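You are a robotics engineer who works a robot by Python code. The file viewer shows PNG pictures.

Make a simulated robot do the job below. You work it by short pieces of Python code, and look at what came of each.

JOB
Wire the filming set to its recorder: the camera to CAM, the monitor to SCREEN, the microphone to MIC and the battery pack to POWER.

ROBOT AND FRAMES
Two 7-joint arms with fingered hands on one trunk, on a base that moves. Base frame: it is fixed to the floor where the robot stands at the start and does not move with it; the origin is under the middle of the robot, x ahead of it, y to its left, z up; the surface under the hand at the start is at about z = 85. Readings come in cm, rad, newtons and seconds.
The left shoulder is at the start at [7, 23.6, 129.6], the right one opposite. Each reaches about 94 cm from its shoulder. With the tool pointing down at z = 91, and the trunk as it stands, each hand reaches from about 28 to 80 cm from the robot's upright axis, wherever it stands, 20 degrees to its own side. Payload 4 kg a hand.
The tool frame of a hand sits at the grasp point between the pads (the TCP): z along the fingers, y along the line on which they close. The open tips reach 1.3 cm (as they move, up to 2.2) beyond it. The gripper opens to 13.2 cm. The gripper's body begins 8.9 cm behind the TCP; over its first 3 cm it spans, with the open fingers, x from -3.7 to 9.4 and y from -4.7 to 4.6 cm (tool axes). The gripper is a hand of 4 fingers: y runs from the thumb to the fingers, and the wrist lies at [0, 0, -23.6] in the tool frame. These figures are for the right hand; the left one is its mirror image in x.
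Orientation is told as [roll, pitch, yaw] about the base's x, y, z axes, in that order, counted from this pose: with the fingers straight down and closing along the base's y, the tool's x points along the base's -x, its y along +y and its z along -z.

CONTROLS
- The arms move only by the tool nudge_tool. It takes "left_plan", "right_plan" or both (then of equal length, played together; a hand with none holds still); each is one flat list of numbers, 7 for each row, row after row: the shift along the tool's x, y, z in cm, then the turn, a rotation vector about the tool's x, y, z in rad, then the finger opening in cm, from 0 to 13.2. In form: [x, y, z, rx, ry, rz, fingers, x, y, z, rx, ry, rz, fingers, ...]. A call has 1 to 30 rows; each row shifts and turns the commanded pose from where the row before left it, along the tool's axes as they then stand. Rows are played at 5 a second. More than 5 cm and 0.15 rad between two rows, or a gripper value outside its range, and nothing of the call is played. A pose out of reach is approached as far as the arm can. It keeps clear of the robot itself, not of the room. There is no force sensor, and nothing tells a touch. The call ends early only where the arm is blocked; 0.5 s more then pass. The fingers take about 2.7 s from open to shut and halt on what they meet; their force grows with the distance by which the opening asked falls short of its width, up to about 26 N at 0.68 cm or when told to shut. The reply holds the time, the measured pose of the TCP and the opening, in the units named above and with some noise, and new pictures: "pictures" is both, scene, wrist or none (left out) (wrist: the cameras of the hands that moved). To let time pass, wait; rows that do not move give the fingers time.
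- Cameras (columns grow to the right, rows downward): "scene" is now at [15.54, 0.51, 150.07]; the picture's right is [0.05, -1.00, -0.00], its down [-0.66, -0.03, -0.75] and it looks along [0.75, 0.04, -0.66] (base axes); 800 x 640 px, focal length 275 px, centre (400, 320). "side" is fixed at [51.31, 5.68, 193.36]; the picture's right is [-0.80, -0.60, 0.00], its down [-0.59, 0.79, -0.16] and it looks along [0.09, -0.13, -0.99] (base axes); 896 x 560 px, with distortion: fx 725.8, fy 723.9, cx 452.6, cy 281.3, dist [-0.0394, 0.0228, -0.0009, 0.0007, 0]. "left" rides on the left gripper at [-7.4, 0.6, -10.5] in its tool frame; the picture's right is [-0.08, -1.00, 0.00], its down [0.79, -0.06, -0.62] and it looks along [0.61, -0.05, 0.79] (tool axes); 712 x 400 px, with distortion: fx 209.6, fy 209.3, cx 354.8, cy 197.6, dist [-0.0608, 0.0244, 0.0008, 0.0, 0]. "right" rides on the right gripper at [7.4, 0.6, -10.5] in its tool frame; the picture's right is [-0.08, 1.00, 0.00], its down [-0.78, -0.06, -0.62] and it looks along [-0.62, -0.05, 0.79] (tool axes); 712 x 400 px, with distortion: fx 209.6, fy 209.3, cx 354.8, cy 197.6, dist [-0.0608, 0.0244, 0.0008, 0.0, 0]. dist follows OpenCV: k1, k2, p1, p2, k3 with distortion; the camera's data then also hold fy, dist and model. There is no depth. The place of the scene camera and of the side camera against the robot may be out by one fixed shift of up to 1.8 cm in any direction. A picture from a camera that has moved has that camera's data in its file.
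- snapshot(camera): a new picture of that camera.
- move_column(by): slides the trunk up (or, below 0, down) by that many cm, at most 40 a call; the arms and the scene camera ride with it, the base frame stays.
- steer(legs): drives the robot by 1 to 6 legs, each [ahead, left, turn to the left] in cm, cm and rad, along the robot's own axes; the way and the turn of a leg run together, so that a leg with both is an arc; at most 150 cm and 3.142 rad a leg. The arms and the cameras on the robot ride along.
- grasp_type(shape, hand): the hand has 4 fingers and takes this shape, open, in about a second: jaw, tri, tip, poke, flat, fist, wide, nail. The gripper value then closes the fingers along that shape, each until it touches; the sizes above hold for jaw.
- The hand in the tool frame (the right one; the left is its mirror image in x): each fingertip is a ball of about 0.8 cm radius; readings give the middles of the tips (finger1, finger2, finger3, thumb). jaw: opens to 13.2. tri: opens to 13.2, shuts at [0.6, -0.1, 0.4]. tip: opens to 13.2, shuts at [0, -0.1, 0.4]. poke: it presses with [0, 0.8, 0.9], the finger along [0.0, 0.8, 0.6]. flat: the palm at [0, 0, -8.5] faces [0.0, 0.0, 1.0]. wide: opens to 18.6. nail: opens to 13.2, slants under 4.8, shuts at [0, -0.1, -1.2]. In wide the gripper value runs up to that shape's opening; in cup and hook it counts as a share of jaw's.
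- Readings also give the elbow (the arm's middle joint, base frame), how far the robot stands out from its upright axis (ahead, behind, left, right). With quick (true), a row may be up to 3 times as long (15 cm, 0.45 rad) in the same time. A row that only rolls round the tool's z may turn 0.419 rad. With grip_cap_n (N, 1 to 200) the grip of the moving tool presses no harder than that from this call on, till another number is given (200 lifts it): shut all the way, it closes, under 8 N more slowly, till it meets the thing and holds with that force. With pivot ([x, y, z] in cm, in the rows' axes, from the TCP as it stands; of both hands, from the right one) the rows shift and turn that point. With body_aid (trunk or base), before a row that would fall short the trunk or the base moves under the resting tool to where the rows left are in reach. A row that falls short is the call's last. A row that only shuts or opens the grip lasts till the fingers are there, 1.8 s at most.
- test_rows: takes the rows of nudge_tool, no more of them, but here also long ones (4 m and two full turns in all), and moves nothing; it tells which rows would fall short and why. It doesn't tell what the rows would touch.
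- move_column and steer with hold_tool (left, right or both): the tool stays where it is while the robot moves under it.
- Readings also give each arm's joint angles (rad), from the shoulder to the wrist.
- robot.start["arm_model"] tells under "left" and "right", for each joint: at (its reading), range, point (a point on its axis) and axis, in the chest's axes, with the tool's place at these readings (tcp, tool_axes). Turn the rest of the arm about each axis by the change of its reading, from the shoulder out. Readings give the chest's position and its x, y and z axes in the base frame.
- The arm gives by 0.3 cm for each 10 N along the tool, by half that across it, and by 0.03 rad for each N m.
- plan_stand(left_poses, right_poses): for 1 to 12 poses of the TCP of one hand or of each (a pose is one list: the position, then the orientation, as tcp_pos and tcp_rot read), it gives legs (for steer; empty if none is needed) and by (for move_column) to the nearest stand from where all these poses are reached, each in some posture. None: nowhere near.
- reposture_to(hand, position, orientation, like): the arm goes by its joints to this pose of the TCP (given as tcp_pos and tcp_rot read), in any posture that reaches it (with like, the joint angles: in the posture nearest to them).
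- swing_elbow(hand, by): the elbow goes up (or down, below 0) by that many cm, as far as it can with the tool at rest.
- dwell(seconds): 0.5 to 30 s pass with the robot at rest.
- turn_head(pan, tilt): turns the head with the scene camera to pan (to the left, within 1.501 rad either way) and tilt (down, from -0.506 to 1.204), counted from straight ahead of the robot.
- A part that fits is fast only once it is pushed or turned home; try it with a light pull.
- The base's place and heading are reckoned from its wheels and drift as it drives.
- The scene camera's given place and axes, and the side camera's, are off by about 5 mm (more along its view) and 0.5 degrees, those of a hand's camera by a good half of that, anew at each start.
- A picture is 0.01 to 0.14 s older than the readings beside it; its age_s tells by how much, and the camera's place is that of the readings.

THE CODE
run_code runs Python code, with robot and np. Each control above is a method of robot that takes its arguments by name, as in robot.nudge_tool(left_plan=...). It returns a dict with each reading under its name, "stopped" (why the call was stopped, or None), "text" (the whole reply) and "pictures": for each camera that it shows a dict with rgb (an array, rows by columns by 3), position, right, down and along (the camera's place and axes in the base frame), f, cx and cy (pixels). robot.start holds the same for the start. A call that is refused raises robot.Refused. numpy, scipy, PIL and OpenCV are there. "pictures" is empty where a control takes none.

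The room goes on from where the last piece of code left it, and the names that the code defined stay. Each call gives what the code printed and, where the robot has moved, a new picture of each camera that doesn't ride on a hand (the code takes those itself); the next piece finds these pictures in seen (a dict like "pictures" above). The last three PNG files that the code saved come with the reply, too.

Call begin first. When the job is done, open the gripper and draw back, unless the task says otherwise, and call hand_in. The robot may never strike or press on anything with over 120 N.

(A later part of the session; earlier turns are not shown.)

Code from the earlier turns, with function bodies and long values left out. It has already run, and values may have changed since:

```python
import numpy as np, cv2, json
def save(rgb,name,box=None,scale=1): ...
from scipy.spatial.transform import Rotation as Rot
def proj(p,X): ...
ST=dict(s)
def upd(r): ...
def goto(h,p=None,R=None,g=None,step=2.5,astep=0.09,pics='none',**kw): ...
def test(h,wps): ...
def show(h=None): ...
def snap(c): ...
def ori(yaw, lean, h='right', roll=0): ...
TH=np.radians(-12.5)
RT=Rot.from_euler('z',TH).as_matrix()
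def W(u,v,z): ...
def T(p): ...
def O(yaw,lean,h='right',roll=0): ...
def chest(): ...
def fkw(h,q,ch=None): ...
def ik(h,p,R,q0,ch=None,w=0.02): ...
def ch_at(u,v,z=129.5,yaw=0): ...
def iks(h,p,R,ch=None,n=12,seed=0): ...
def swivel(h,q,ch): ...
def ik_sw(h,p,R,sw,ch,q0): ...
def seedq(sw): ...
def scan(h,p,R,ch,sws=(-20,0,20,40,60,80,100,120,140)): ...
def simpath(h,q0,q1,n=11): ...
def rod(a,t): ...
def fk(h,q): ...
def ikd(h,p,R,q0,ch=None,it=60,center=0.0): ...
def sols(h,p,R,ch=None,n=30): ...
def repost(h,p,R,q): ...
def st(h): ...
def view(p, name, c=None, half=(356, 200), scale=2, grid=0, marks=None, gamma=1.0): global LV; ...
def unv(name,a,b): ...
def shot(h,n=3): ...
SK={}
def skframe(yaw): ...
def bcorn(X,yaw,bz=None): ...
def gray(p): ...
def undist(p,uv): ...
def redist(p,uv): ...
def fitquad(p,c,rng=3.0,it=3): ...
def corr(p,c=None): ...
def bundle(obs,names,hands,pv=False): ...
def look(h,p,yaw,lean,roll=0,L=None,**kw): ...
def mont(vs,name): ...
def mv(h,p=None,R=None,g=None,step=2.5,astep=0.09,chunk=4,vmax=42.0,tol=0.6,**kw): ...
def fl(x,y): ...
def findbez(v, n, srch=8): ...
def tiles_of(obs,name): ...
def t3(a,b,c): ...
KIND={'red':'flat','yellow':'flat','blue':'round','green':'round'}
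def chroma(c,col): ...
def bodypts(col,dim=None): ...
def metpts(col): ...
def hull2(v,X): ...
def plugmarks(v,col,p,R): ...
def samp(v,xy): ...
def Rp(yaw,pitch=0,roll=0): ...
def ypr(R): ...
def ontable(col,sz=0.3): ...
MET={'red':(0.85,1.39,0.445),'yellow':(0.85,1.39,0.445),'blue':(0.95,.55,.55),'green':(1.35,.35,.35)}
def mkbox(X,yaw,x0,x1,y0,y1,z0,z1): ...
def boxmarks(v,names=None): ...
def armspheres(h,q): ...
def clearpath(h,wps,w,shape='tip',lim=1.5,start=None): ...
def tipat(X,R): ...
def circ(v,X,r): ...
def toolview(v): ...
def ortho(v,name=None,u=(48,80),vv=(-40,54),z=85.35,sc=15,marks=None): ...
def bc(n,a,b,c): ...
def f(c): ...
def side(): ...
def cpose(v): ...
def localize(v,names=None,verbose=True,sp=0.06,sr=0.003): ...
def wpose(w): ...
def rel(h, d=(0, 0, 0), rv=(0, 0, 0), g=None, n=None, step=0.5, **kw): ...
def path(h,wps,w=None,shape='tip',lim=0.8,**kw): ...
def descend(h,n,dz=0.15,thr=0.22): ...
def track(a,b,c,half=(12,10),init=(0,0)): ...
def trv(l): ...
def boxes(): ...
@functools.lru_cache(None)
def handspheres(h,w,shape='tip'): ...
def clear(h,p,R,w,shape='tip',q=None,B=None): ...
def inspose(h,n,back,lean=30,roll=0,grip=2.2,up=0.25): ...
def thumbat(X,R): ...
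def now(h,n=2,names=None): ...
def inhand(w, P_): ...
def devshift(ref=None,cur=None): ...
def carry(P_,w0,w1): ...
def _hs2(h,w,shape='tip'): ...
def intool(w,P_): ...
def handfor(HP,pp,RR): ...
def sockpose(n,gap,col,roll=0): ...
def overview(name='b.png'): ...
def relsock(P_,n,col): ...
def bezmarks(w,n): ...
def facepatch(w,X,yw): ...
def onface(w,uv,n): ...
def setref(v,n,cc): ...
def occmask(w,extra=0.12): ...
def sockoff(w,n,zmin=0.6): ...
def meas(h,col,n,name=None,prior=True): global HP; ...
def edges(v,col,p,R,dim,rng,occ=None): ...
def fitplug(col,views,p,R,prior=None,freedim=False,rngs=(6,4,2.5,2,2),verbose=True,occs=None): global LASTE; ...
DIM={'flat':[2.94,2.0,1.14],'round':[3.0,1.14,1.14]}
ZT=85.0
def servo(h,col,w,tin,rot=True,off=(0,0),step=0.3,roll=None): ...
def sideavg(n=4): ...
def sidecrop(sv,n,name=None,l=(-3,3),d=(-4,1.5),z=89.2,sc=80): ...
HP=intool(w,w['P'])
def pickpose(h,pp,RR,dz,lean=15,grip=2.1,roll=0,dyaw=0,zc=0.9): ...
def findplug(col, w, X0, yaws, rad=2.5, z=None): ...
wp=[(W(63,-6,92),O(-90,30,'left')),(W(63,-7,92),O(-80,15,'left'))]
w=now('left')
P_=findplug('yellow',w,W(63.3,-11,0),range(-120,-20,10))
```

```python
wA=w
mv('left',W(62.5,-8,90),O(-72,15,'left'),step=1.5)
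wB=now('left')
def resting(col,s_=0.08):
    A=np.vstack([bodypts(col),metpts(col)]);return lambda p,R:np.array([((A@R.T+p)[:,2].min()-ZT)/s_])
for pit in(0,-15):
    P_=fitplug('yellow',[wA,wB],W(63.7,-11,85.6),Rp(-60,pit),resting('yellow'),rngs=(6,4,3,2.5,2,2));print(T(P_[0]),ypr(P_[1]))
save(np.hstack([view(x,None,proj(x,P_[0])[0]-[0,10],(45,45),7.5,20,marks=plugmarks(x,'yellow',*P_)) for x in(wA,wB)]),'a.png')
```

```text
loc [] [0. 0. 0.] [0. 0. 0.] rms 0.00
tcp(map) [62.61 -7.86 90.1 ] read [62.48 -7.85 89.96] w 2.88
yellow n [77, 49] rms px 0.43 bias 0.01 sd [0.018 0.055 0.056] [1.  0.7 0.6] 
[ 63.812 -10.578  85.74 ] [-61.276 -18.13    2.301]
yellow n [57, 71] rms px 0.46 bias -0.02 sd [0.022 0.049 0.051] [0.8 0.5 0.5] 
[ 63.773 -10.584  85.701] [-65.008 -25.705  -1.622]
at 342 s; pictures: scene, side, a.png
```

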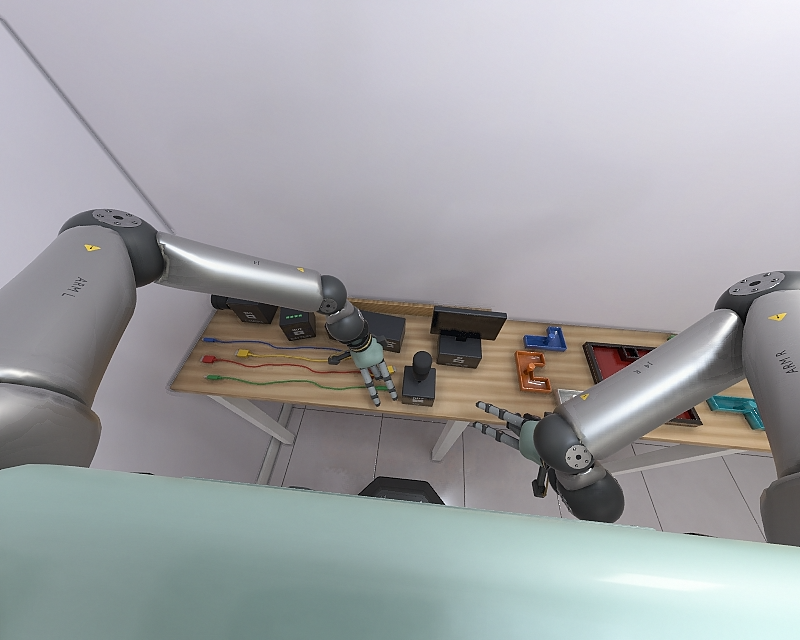

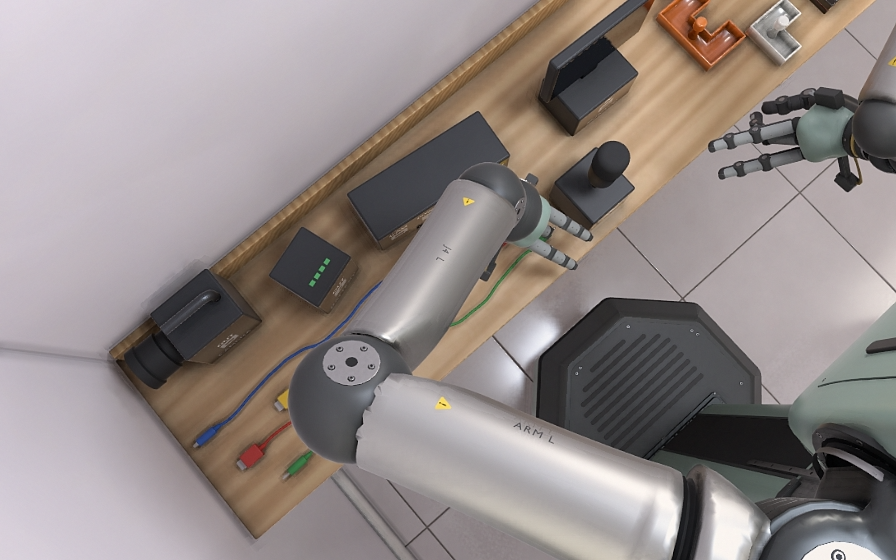

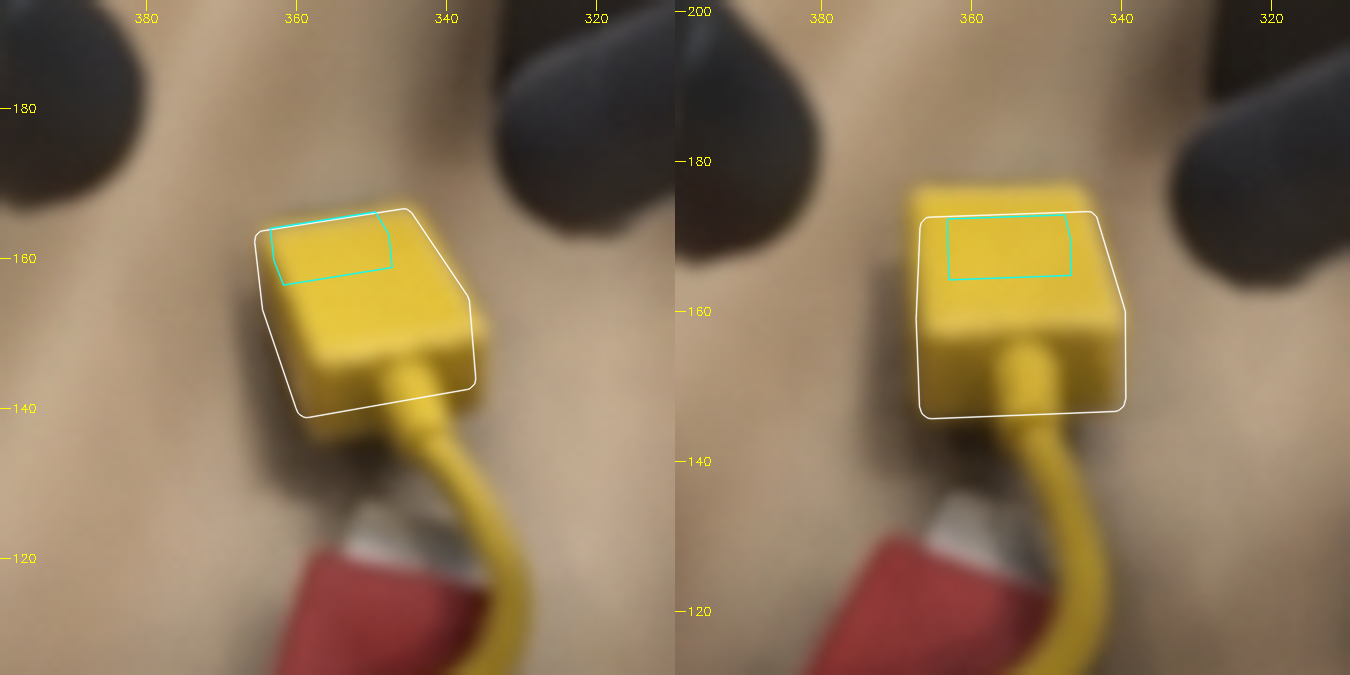

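```python
P_=fitplug('yellow',[wB],W(63.9,-10.9,85.7),Rp(-62,-18),resting('yellow',0.15),rngs=(6,4,3,2.5,2,2));print(T(P_[0]),ypr(P_[1]))
def grasp6(h,P_,lean,skew,grip=2.05,up=0.0,roll=0):
    R=P_[1]@RT.T@O(skew,lean,h,roll);X=P_[0]-P_[1][:,0]*grip+P_[1][:,2]*up
    return X-R@np.array([0,-0.08,.4]),R
pg,Rg=grasp6('left',P_,20,-14,up=0.05);print(T(pg),[T(pg+Rg@np.array(x)).round(2) for x in ST['left_fingertips']])
wp=[(pg+[0,0,2.2],Rg)]
if path('left',wp+[(pg,Rg)],lim=1.2):
    mv('left',*wp[0],step=1);st('left')
    w=now('left');P_=fitplug('yellow',[w],*P_,resting('yellow',0.15),rngs=(6,4,3,2.5,2,2));print(T(P_[0]),ypr(P_[1]))
    view(w,'a.png',(330,160),(200,110),3.5,20,marks=plugmarks(w,'yellow',*P_)+boxmarks(w,['micbase']))
```

```text
yellow n [97] rms px 0.26 bias 0.01 sd [0.024 0.094 0.086] [0.9 0.8 0.5] 
[ 64.086 -11.125  85.583] [-63.543 -14.879   1.025]
[63.139 -9.341 86.559] [array([52.68, -9.26, 88.  ]), array([61.02, -9.82, 86.22]), array([ 53.82, -13.7 ,  88.23]), array([65.43, -8.81, 86.05])]
clear left [(('f3', 'micbase'), (-0.07, 1.0)), (('thtip', 'table'), (0.26, 2.0)), (('f2tip', 'table'), (0.46, 2.0)), (('th', 'rec'), (0.83, 1.0))] jmargin 0.43
every row is in reach
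left uvz [63.1  -9.32 88.72] yaw -77.4 lean 5.5 roll -2.5 w 2.88 elbow [ 56.  16. 136.] q [1.442, 0.344, -2.11, 1.609, -0.901, -0.094, -0.11] chest [ 16.5 -17.1 141.7]
loc [] [0. 0. 0.] [0. 0. 0.] rms 0.00
tcp(map) [63.18 -9.33 88.86] read [63.08 -9.36 88.88] w 2.88
yellow n [116] rms px 0.36 bias -0.00 sd [0.017 0.069 0.08 ] [1.  1.1 0.6] 
[ 63.986 -10.973  85.588] [-62.782 -14.259   0.629]
at 343 s; pictures: scene, side, a.png
```

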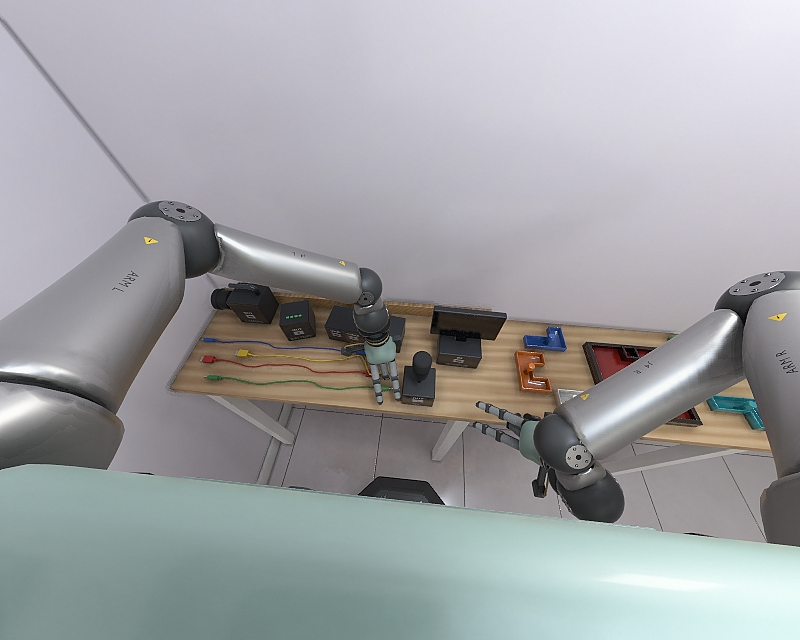

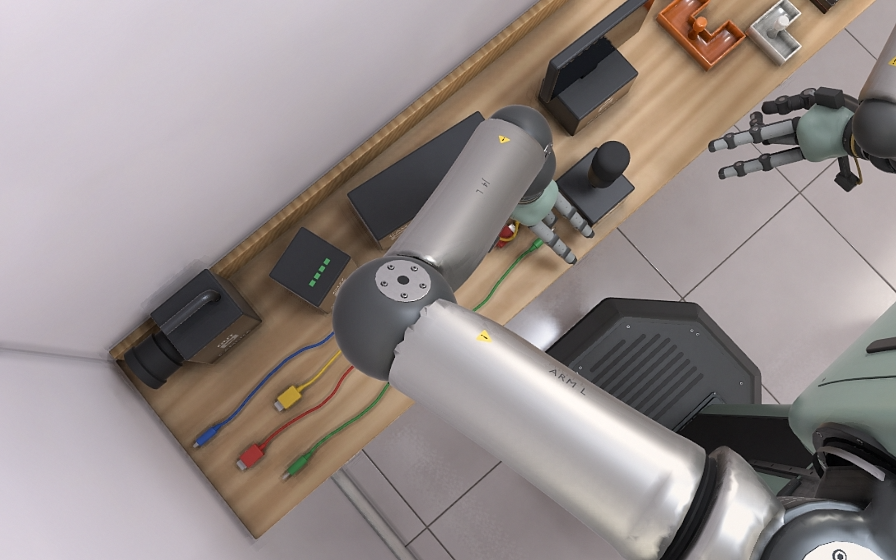

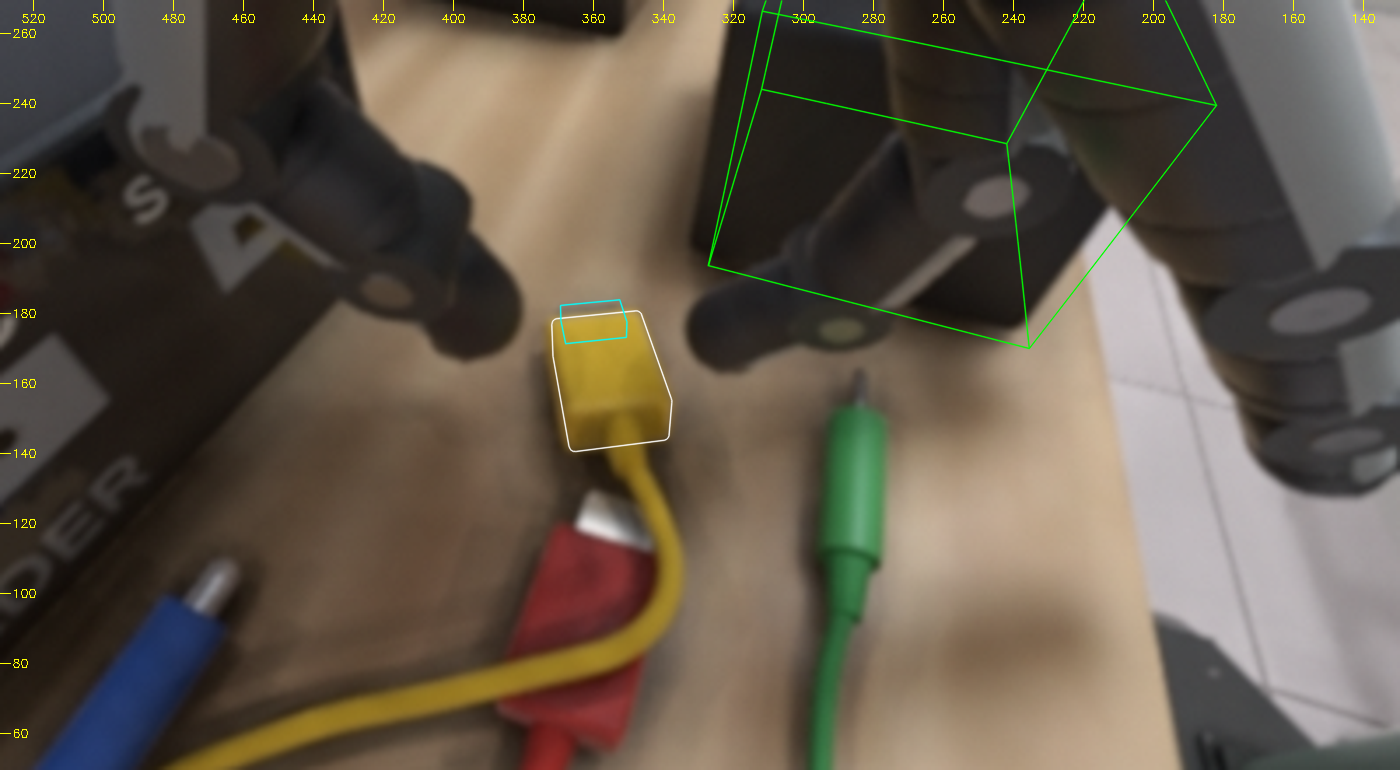

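```python
def togo(w,P_,grip=2.05,up=0.0):
    m=(w['tips'][1]+w['tips'][3])/2;d=P_[0]-P_[1][:,0]*grip+P_[1][:,2]*up-m;print('to go',T(d).round(2));return d
def inplug(w,P_):
    print('thumb, finger in plug frame',(P_[1].T@(w['tips'][3]-P_[0])).round(2),(P_[1].T@(w['tips'][1]-P_[0])).round(2))
rel('left',togo(w,P_,2.1,0.1)+[0,0,0.5],step=0.6)
w=now('left');P_=fitplug('yellow',[w],*P_,resting('yellow',0.15),rngs=(4,3,2.5,2,2),occs=[occmask(w)]);print(T(P_[0]),ypr(P_[1]));inplug(w,P_)
rel('left',togo(w,P_,2.1,0.05),step=0.3)
w=now('left');P_=fitplug('yellow',[w],*P_,resting('yellow',0.15),rngs=(4,3,2.5,2,2),occs=[occmask(w)]);print(T(P_[0]),ypr(P_[1]));inplug(w,P_)
w0=w;P0_=P_
rel('left',g=1.2,n=1,grip_cap_n=4);upd(robot.dwell(seconds=1))
w=now('left');P_=fitplug('yellow',[w],*P_,resting('yellow',0.15),rngs=(6,4,3,2.5,2,2),occs=[occmask(w)]);print(T(P_[0]),ypr(P_[1]));inplug(w,P_)
save(np.vstack([view(w0,None,(356,180),(90,40),7,20,marks=plugmarks(w0,'yellow',*P0_)),view(w,None,(356,180),(90,40),7,20,marks=plugmarks(w,'yellow',*P_))]),'a.png');devshift()
```

```text
to go [-0.2   0.11 -2.24]
loc [] [0. 0. 0.] [0. 0. 0.] rms 0.00
tcp(map) [63.04 -9.42 86.94] read [62.96 -9.32 86.98] w 2.88
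yellow n [122] rms px 0.41 bias -0.01 sd [0.015 0.061 0.062] [0.9 0.8 0.5] 
[ 63.993 -11.174  85.464] [-62.106 -15.016   1.858]
thumb, finger in plug frame [-1.6   2.27  0.51] [-2.78 -2.1   0.49]
to go [-0.08 -0.   -0.46]
loc [] [0. 0. 0.] [0. 0. 0.] rms 0.00
tcp(map) [63.1  -9.33 86.63] read [62.91 -9.31 86.51] w 2.85
yellow n [122] rms px 0.40 bias -0.01 sd [0.016 0.063 0.061] [0.9 0.8 0.6] 
[ 64.097 -11.166  85.453] [-62.456 -13.82    0.907]
thumb, finger in plug frame [-1.62  2.25  0.26] [-2.76 -2.12  0.2 ]
loc [] [0. 0. 0.] [0. 0. 0.] rms 0.00
tcp(map) [63.08 -9.31 86.6 ] read [62.87 -9.3  86.48] w 1.94
yellow n [82] rms px 0.25 bias 0.01 sd [0.017 0.065 0.063] [0.9 0.8 0.6] 
[ 64.007 -10.995  85.607] [-65.498 -16.137   0.377]
thumb, finger in plug frame [-1.69  1.54  0.2 ] [-2.32 -1.86 -0.09]
{'recL': [0.03, -0.0], 'recR': [-0.0, -0.0], 'bat': [-0.0, 0.01], 'batF': [0.03, -0.02], 'cam': [-0.0, -0.0], 'mon': [0.0, -0.0], 'monL': [-0.01, 0.02], 'mic': [-0.0, 0.0], 'micF': [0.02, 0.02]}
at 349 s; pictures: scene, side, a.png
```

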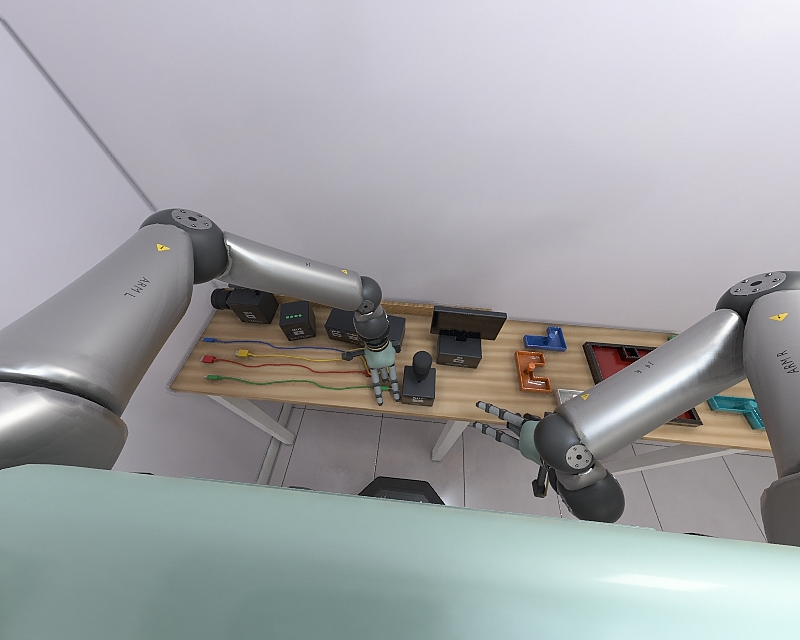

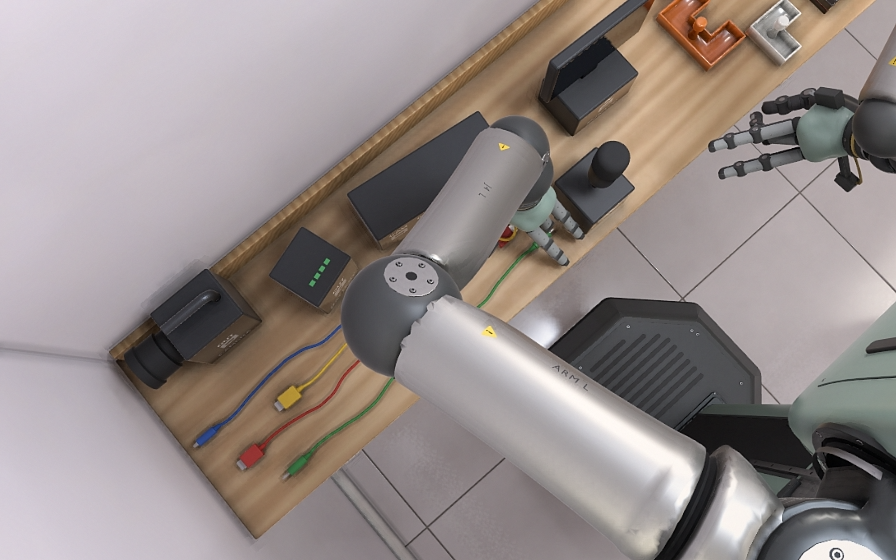

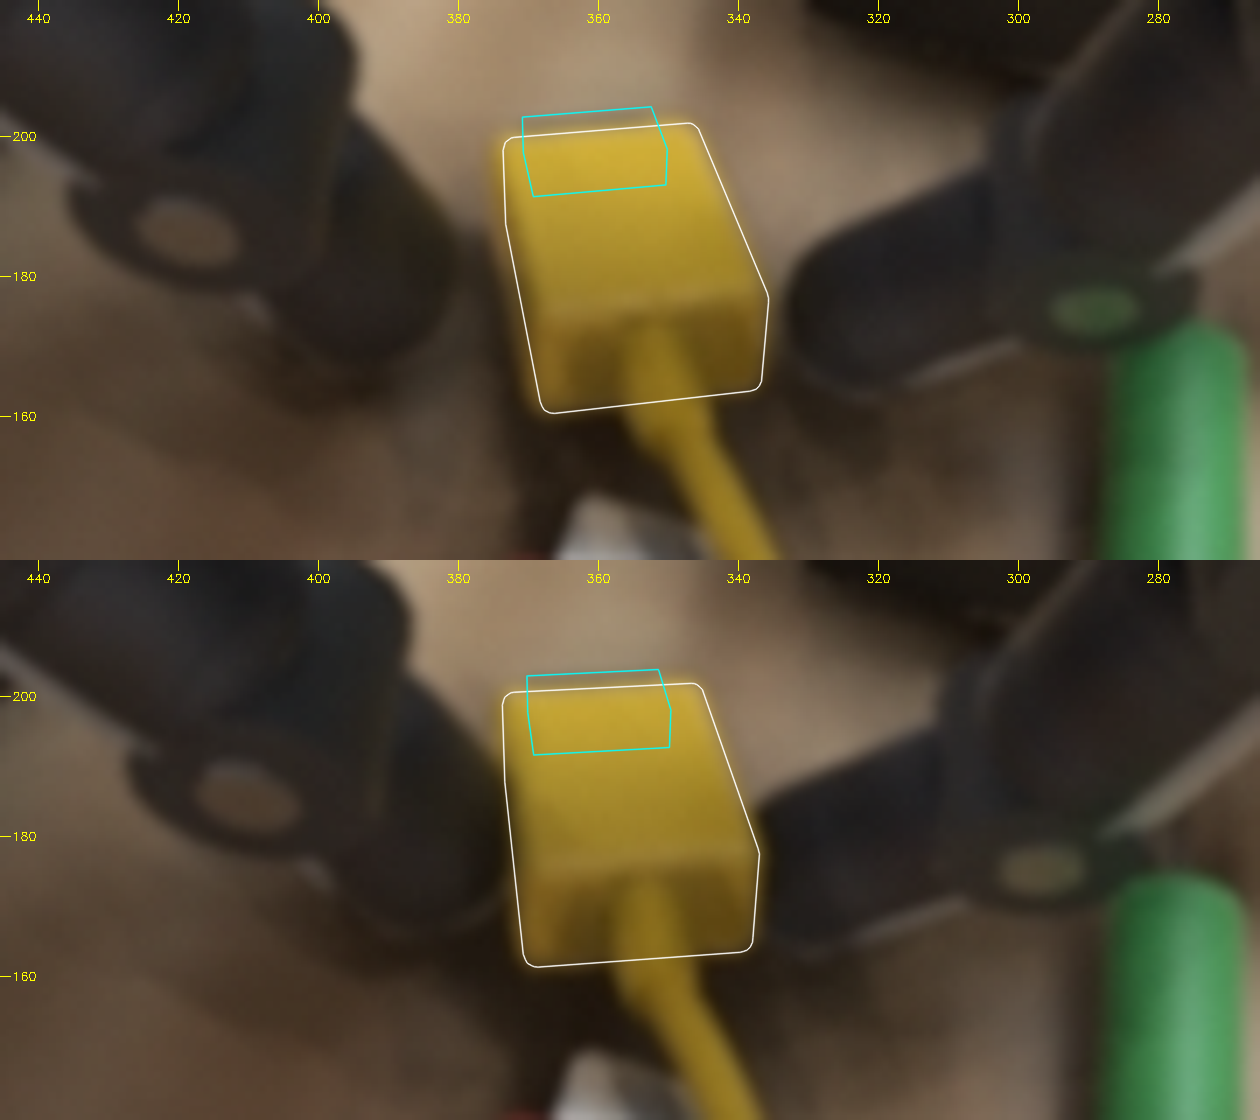

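```python
def held(h,col,free=False,verbose=True):
    global HP
    w=now(h);Pc=(w['p']+w['R']@HP[0],w['R']@HP[1]);ray0=(Pc[0]-w['position'])/np.linalg.norm(Pc[0]-w['position'])
    pr=lambda pp,RR:np.r_[(pp-Pc[0])@ray0/(0.5 if free else 0.08),Rot.from_matrix(Pc[1].T@RR).as_rotvec()/0.08]
    P_=fitplug(col,[w],*Pc,pr,rngs=(5,3,2,2),occs=[occmask(w)],verbose=False);w['P']=P_
    print('moved',(Pc[1].T@(P_[0]-Pc[0])).round(2),(Rot.from_matrix(Pc[1].T@P_[1]).as_euler('ZYX',degrees=True)*[1,-1,1]).round(1),'plug',T(P_[0]).round(2),ypr(P_[1]).round(1),end=' ');inplug(w,P_)
    w['mk']=plugmarks(w,col,*P_);return w
HP=intool(w,P_)
rel('left',W(0,1.0,1.5),step=0.5);rel('left',W(0,2.0,2.0),step=0.7)
w=held('left','yellow');ims=[view(w,None,(356,184),(32,32),7,20,marks=w['mk'])]
rel('left',g=1.1,n=1,grip_cap_n=12);upd(robot.dwell(seconds=2));w=held('left','yellow');ims.append(view(w,None,(356,184),(32,32),7,20,marks=w['mk']))
rel('left',g=1.1,n=1,grip_cap_n=20);upd(robot.dwell(seconds=6));w=held('left','yellow');ims.append(view(w,None,(356,184),(32,32),7,20,marks=w['mk']))
save(np.hstack(ims),'a.png');print(ST['left_fingertips'])
```

```text
loc ['MIC'] [-0.15 -0.1  -0.08] [ 0.1  -0.08 -0.05] rms 0.20
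tcp(map) [62.72 -6.24 89.91] read [62.88 -6.35 90.  ] w 1.94
moved [ 0.01 -0.04 -0.  ] [-1.5 -0.1 -1.1] plug [63.62 -7.94 88.92] [-67.1 -16.3  -1.2] thumb, finger in plug frame [-1.74  1.53  0.22] [-2.28 -1.88 -0.14]
loc ['MIC'] [-0.14 -0.1  -0.07] [ 0.09 -0.11 -0.05] rms 0.21
tcp(map) [62.73 -6.24 89.9 ] read [62.88 -6.35 89.99] w 1.92
moved [ 0.05 -0.1  -0.  ] [-3.4  0.1 -1.3] plug [63.58 -8.01 88.89] [-69.1 -16.1  -1.9] thumb, finger in plug frame [-1.83  1.53  0.24] [-2.31 -1.74  0.01]
loc ['MIC'] [-0.15 -0.1  -0.09] [ 0.09 -0.09 -0.05] rms 0.20
tcp(map) [62.72 -6.23 89.9 ] read [62.88 -6.35 89.99] w 1.82
moved [ 0.03 -0.13  0.01] [-3.3  0.1 -0.3] plug [63.54 -8.   88.92] [-69.  -16.1  -0.9] thumb, finger in plug frame [-1.78  1.53  0.21] [-2.3  -1.7   0.02]
[[-2.3, 7.79, 0.44], [-0.05, 1.58, 0.37], [2.27, 8.94, -0.14], [0.02, -1.7, 0.25]]
at 362 s; pictures: scene, side, a.png
```

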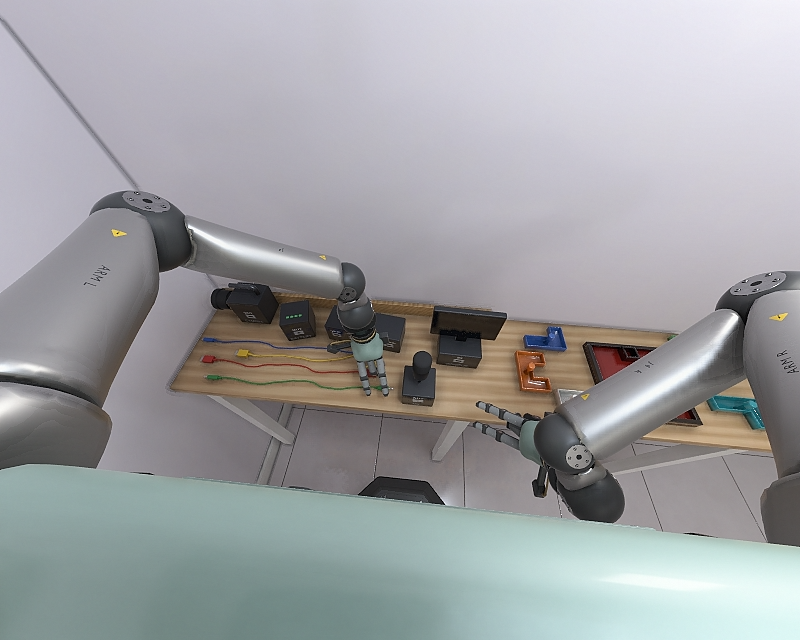

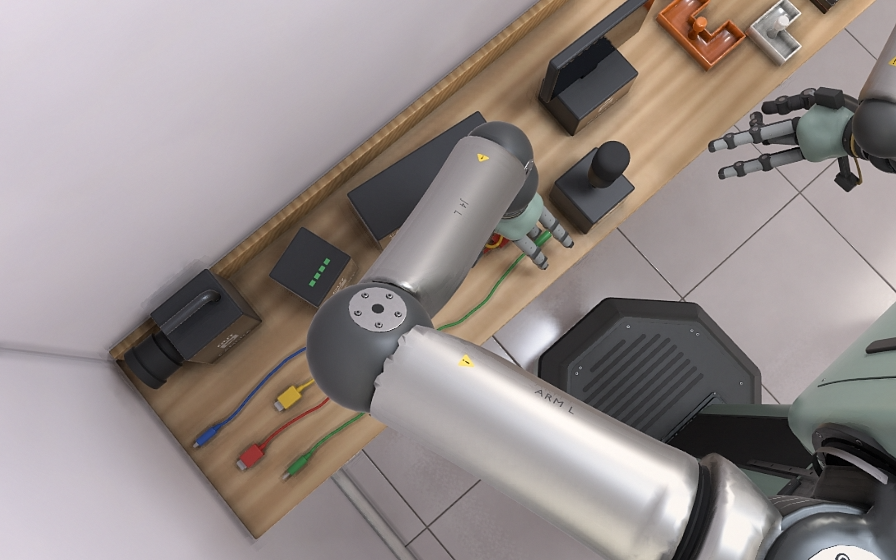

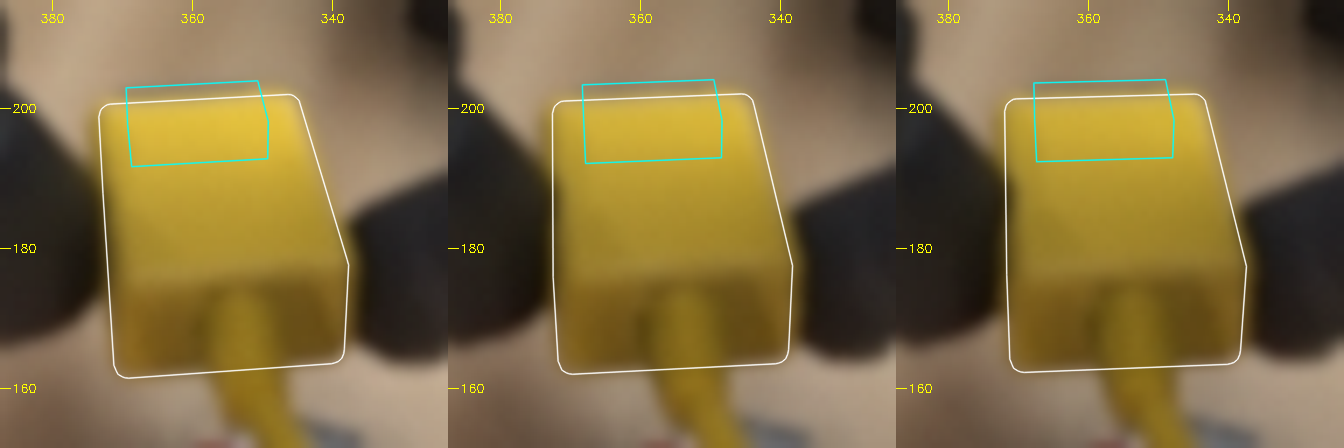

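```python
HP=intool(w,w['P'])
wp=[handfor(HP,W(64.5,-3,91),Rp(-60,-5)),handfor(HP,W(66,3,91),Rp(-30)),handfor(HP,*sockpose('CAM',2.0,'yellow'))]
if path('left',wp+[handfor(HP,*sockpose('CAM',-0.85,'yellow'))],1.8,'held',lim=1.2):
    for p,R in wp: mv('left',p,R,step=1.2,astep=0.06)
w=held('left','yellow',free=True);HP=intool(w,w['P'])
w=meas('left','yellow','CAM');HP=intool(w,w['P'])
servo('left','yellow',w,-0.8);w=meas('left','yellow','CAM','a.png');st('left')
save(sidecrop(sideavg(),'CAM'),'b.png')
```

```text
clear left [(('f3', 'rec'), (0.25, 4.0)), (('thtip', 'rec'), (1.01, 4.0)), (('th', 'rec'), (1.19, 4.0))] jmargin 0.43
every row is in reach
loc ['BAT'] [-0.07 -0.04 -0.04] [ 0.11 -0.01 -0.04] rms 0.17
tcp(map) [66.77  7.41 89.45] read [66.73  7.47 89.51] w 1.82
moved [-0.37  0.05  0.24] [-0.  -0.1  0.6] plug [68.56  7.36 89.28] [-7.7 -0.1  0.7] thumb, finger in plug frame [-1.41  1.48 -0.05] [-1.93 -1.76 -0.21]
tip(in,left,up) [-2.26 -0.06  0.24] ypr [-0.1  0.1  0.6] | sock off [0.1  0.08] q 0.99 | moved in hand [-0.01  0.    0.01] [ 0.1  0.  -0.1] | tcp in -4.88 w 1.82
tip(in,left,up) [-0.81 -0.02 -0.02] ypr [-0.3 -1.7  0. ] | sock off [ 0.08 -0.05] q 0.98 | moved in hand [ 0.02 -0.01 -0.04] [-0.2 -1.9 -0.1] | tcp in -3.45 w 1.82
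left uvz [68.32  7.23 89.2 ] yaw -16.4 lean 21.5 roll 0.6 w 1.82 elbow [ 46.  32. 135.] q [1.356, 0.866, -2.066, 1.813, -0.609, -0.487, 0.466] chest [ 16.2 -17.  141.7]
at 372 s; pictures: scene, side, a.png, b.png
```

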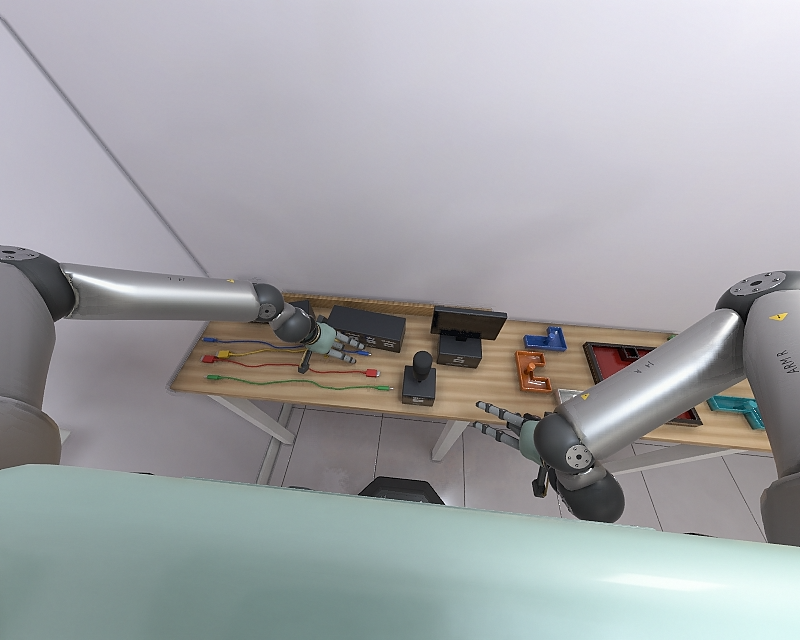

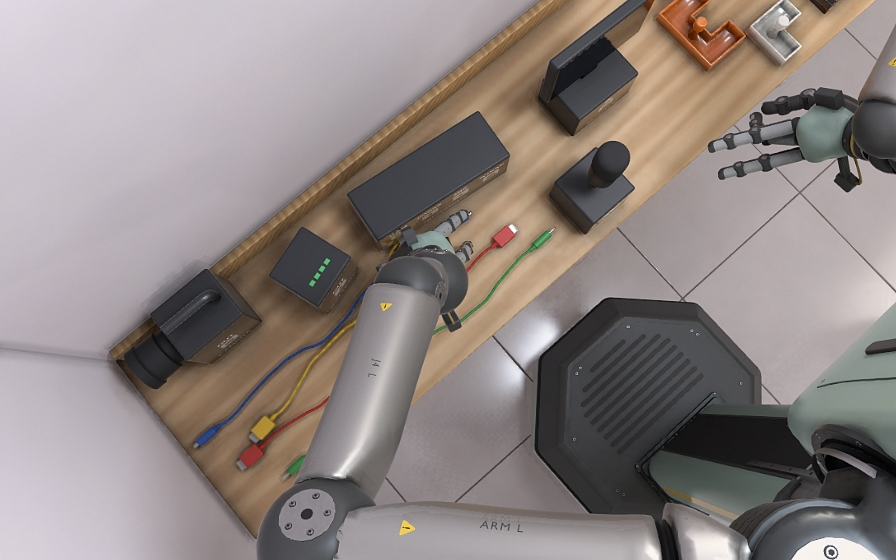

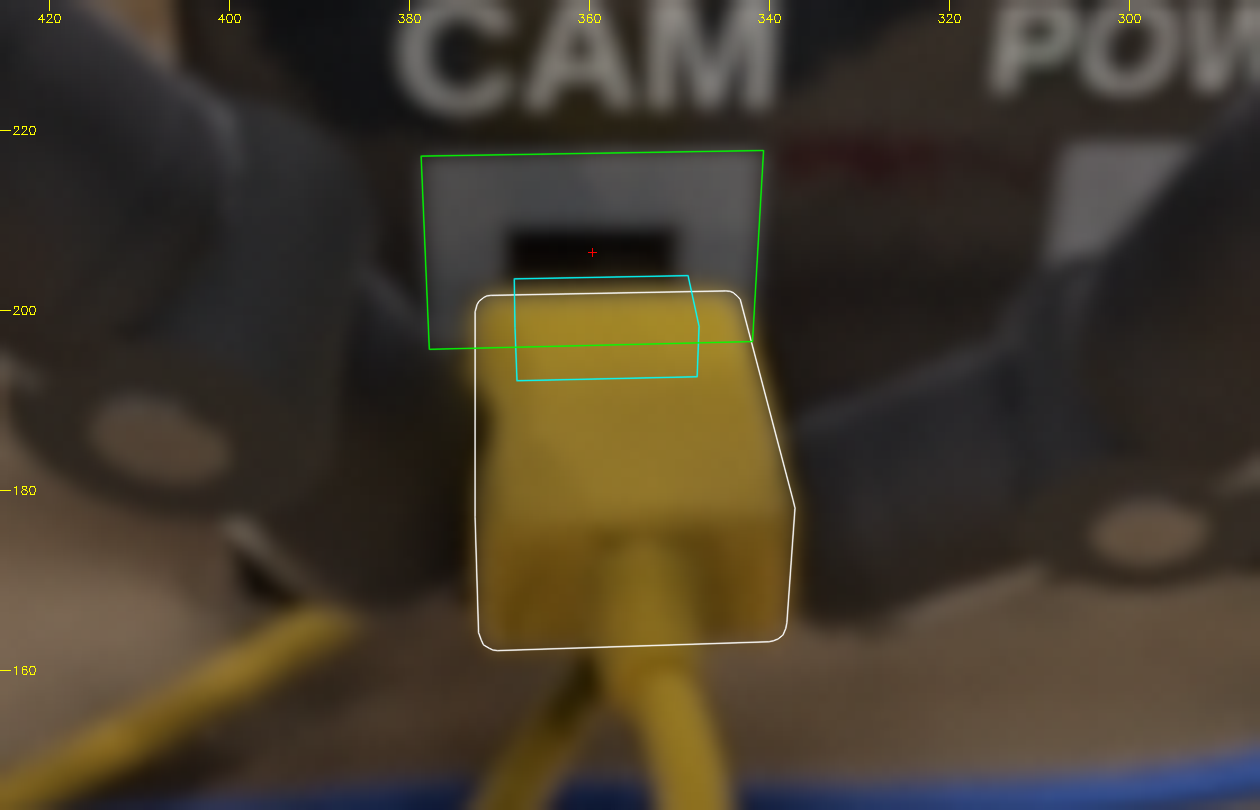

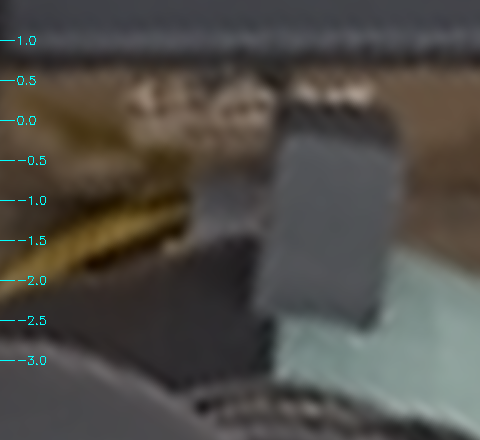

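```python
def shiftdepth(w,amount):
    global HP
    P_=w['P'];r_=P_[0]-w['position'];r_/=np.linalg.norm(r_);r_=r_/(r_@w['Rs'][:,0]);HP=intool(w,(P_[0]+r_*amount,w['R']@HP[1]))
shiftdepth(w,0.22)
def meas(h,col,n,name=None,prior=True,sd=0.015):
    upd(robot.dwell(seconds=.5));v=shot(h,3);w=corr(v);w['raw']=v;p,R=wpose(w);w['p']=p;w['R']=R;w['tips']=np.array([p+R@np.array(x) for x in ST[h+'_fingertips']])
    Pc=(p+R@HP[0],R@HP[1]);ray0=(Pc[0]-w['position'])/np.linalg.norm(Pc[0]-w['position'])
    pr=(lambda pp,RR:np.r_[(pp-Pc[0])@ray0/sd,Rot.from_matrix(Pc[1].T@RR).as_rotvec()/0.02]) if prior else None
    P_=fitplug(col,[w],*Pc,pr,rngs=(4,2.5,2,2),verbose=False,occs=[occmask(w)])
    off,q=sockoff(w,n);X,yw=SK[n];nn,l,z=skframe(yw);Xs=X+off[0]*l+off[1]*z
    Rs=Rp(np.degrees(yw-TH));d=Rs.T@(P_[0]+P_[1][:,0]*MET[col][0]-Xs);a=Rot.from_matrix(Rs.T@P_[1]).as_euler('ZYX',degrees=True)*[1,-1,1]
    ch=Rs.T@(P_[0]-Pc[0]);ca=Rot.from_matrix(Pc[1].T@P_[1]).as_euler('ZYX',degrees=True)*[1,-1,1]
    print('tip',d.round(2),'ypr',a.round(1),'| off',off.round(2),'q %.2f'%q,'| in hand',ch.round(2),ca.round(1),'| tcp in %.2f'%((p-X)@nn),'w',ST[h+'_width'])
    w['P']=P_;w['d']=d;w['a']=a;w['Rs']=Rs;c=proj(w,bcorn(Xs,yw))
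    w['mk']=plugmarks(w,col,*P_)+[(np.r_[c,c[:1]],(0,255,0)),(proj(w,Xs),(255,0,0))]
    if name: view(w,name,(356,195),(70,45),9,20,marks=w['mk'])
    return w
def crop(w): return view(w,None,(356,198),(26,40),6.5,20,marks=w['mk'])
w=meas('left','yellow','CAM')
servo('left','yellow',w,-0.25,rot=False);w=meas('left','yellow','CAM')
ims=[crop(w)];sv=[sidecrop(sideavg(),'CAM',l=(-2,2.2),d=(-2.5,1.2))]
for i in range(3):
    if i==0: servo('left','yellow',w,0.05,rot=False)
    else: rel('left',w['Rs'][:,0]*0.2)
    w=meas('left','yellow','CAM');ims.append(crop(w));sv.append(sidecrop(sideavg(),'CAM',l=(-2,2.2),d=(-2.5,1.2)))
save(np.hstack(ims),'a.png');save(np.hstack(sv),'b.png')
```

```text
tip [-0.6  -0.05 -0.12] ypr [-0.6 -0.3 -0. ] | off [ 0.07 -0.07] q 0.98 | in hand [ 0.   -0.01  0.01] [-0.5 -0.4 -0.2] | tcp in -3.46 w 1.82
tip [-0.17 -0.01 -0.18] ypr [-0.5 -0.6 -0.3] | off [0.18 0.18] q 0.98 | in hand [-0.   -0.01  0.01] [-0.6 -0.7 -0.4] | tcp in -3.03 w 1.82
tip [-0.1   0.1   0.06] ypr [ 0.4 -1.   0.7] | off [-0.    0.14] q 0.98 | in hand [-0.01  0.   -0.01] [ 0.4 -1.1  0.6] | tcp in -2.95 w 1.82
tip [-0.09  0.05  0.03] ypr [-0.2 -3.2  0.3] | off [ 0.02 -0.01] q 0.97 | in hand [-0.04 -0.01 -0.06] [-0.1 -3.3  0.2] | tcp in -2.92 w 1.82
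tip [ 0.25  0.01 -0.11] ypr [ 0.  -2.9  0.3] | off [0.05 0.18] q 0.97 | in hand [-0.04 -0.01 -0.06] [ 0.1 -3.1  0.2] | tcp in -2.57 w 1.81
at 377 s; pictures: scene, side, a.png, b.png
```

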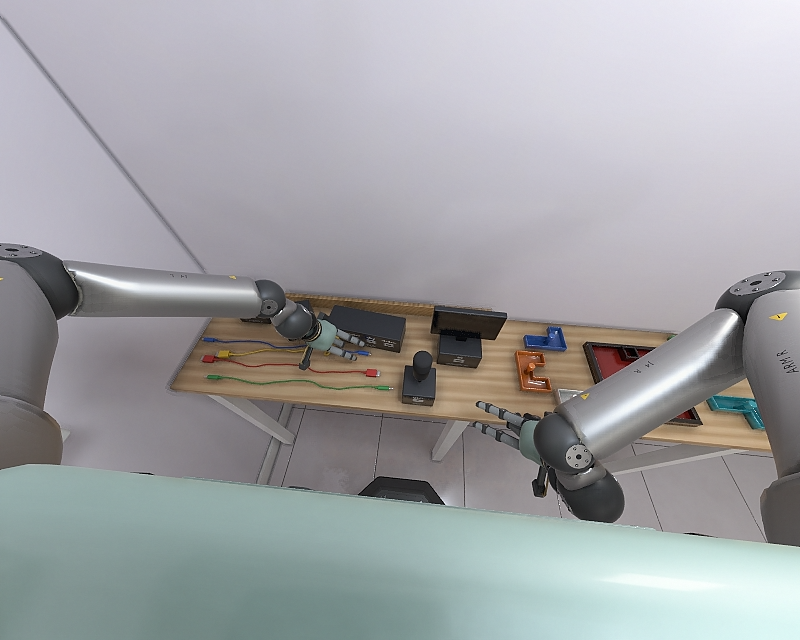

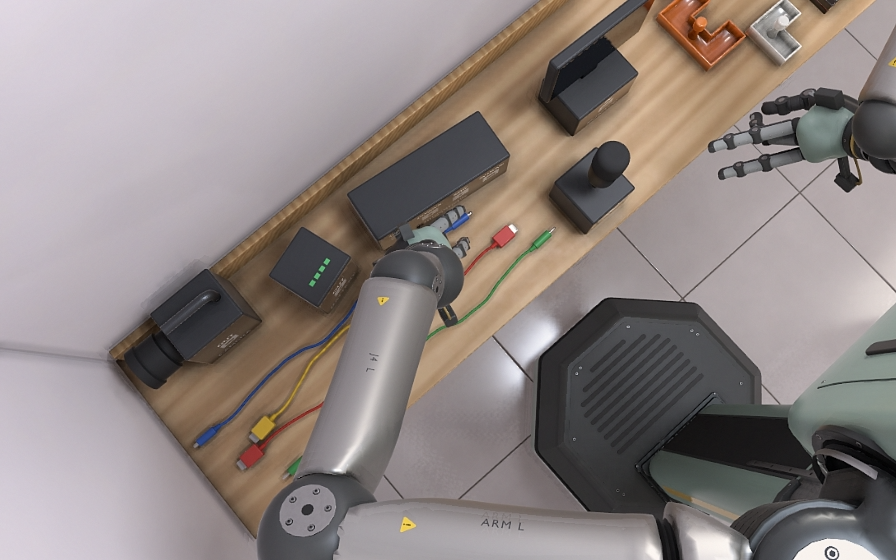

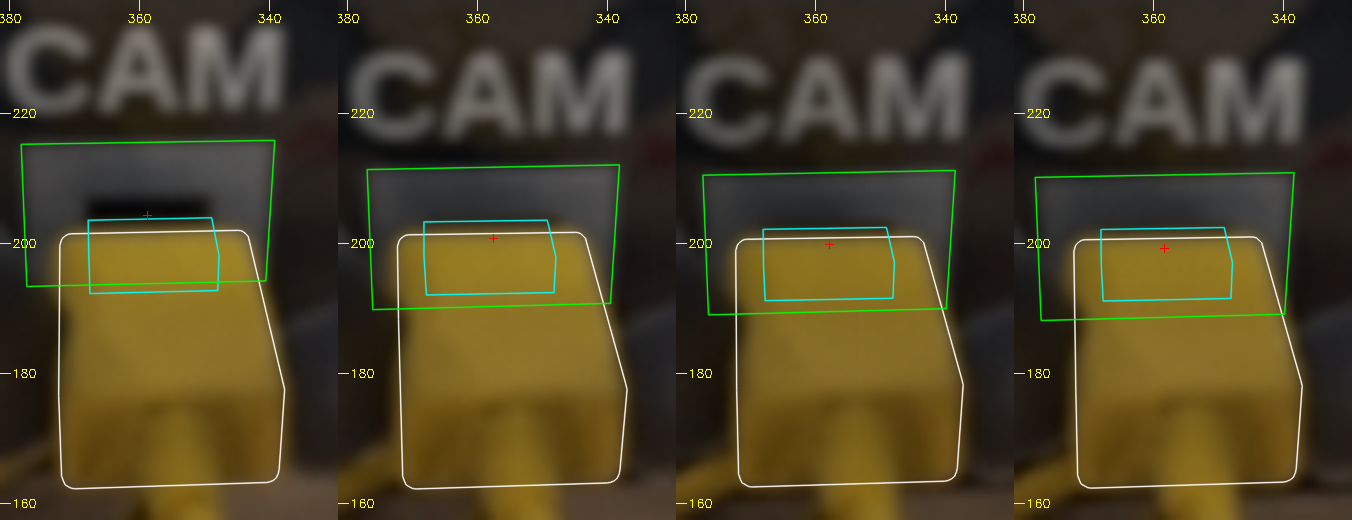

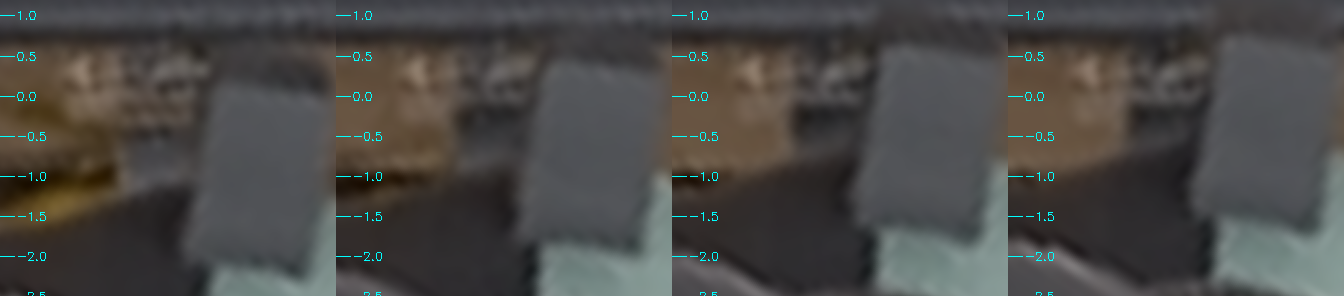

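```python
import inspect
w=meas('left','yellow','CAM')
st('left')
```

```text
tip [ 0.25  0.   -0.11] ypr [-0.  -2.9  0.4] | off [0.06 0.18] q 0.97 | in hand [-0.04 -0.01 -0.06] [-0.  -3.1  0.3] | tcp in -2.57 w 1.81
left uvz [69.1   7.29 89.39] yaw -16.4 lean 21.4 roll 0.6 w 1.81 elbow [ 46.  31. 135.] q [1.36, 0.855, -2.056, 1.792, -0.623, -0.469, 0.469] chest [ 16.2 -16.9 141.7]
at 378 s; pictures: scene, side
```

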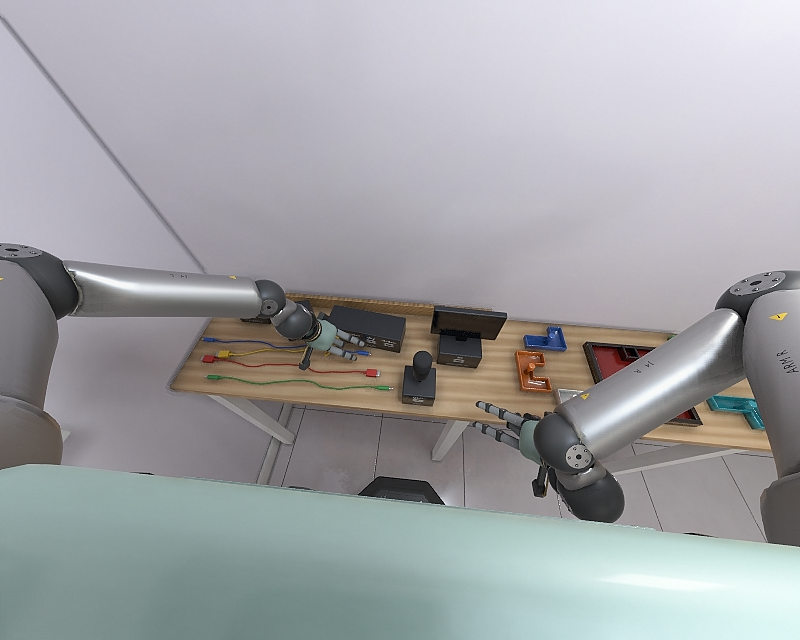

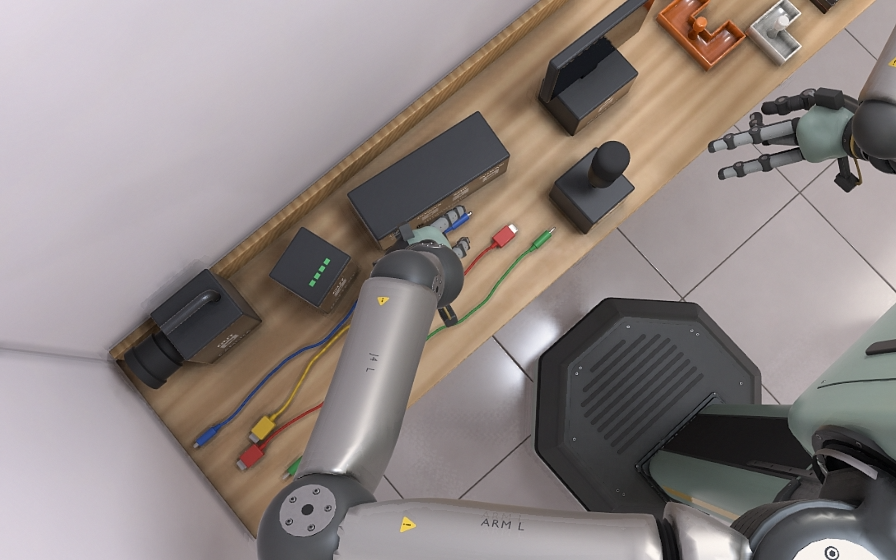

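```python
from PIL import Image
w=meas('left','yellow','CAM','a0.png')
for i in range(2):
    rel('left',w['Rs'][:,0]*0.2)
    w=meas('left','yellow','CAM','a%d.png'%(i+1))
print(devshift())
```

```text
tip [ 0.25 -0.   -0.12] ypr [-0.1 -2.9  0.4] | off [0.06 0.17] q 0.96 | in hand [-0.04 -0.01 -0.06] [-0.  -3.1  0.4] | tcp in -2.57 w 1.81
tip [ 0.31 -0.01 -0.11] ypr [-0.1 -3.9  0.8] | off [0.07 0.09] q 0.96 | in hand [-0.06 -0.01 -0.1 ] [-0.1 -3.9  0.7] | tcp in -2.49 w 1.81
tip [ 0.33 -0.02 -0.07] ypr [ 0.3 -4.   0.4] | off [0.01 0.03] q 0.96 | in hand [-0.06 -0.02 -0.1 ] [-0.1 -3.4  0.5] | tcp in -2.46 w 1.82
{'recL': [-0.01, -0.01], 'recR': [-0.0, 0.0], 'bat': [-0.0, -0.0], 'batF': [-0.0, 0.0], 'cam': [-0.0, -0.0], 'mon': [0.0, -0.0], 'monL': [-0.01, 0.01], 'mic': [-0.0, 0.0], 'micF': [0.03, 0.02]}
None
at 380 s; pictures: scene, side, a0.png, a1.png, a2.png
```

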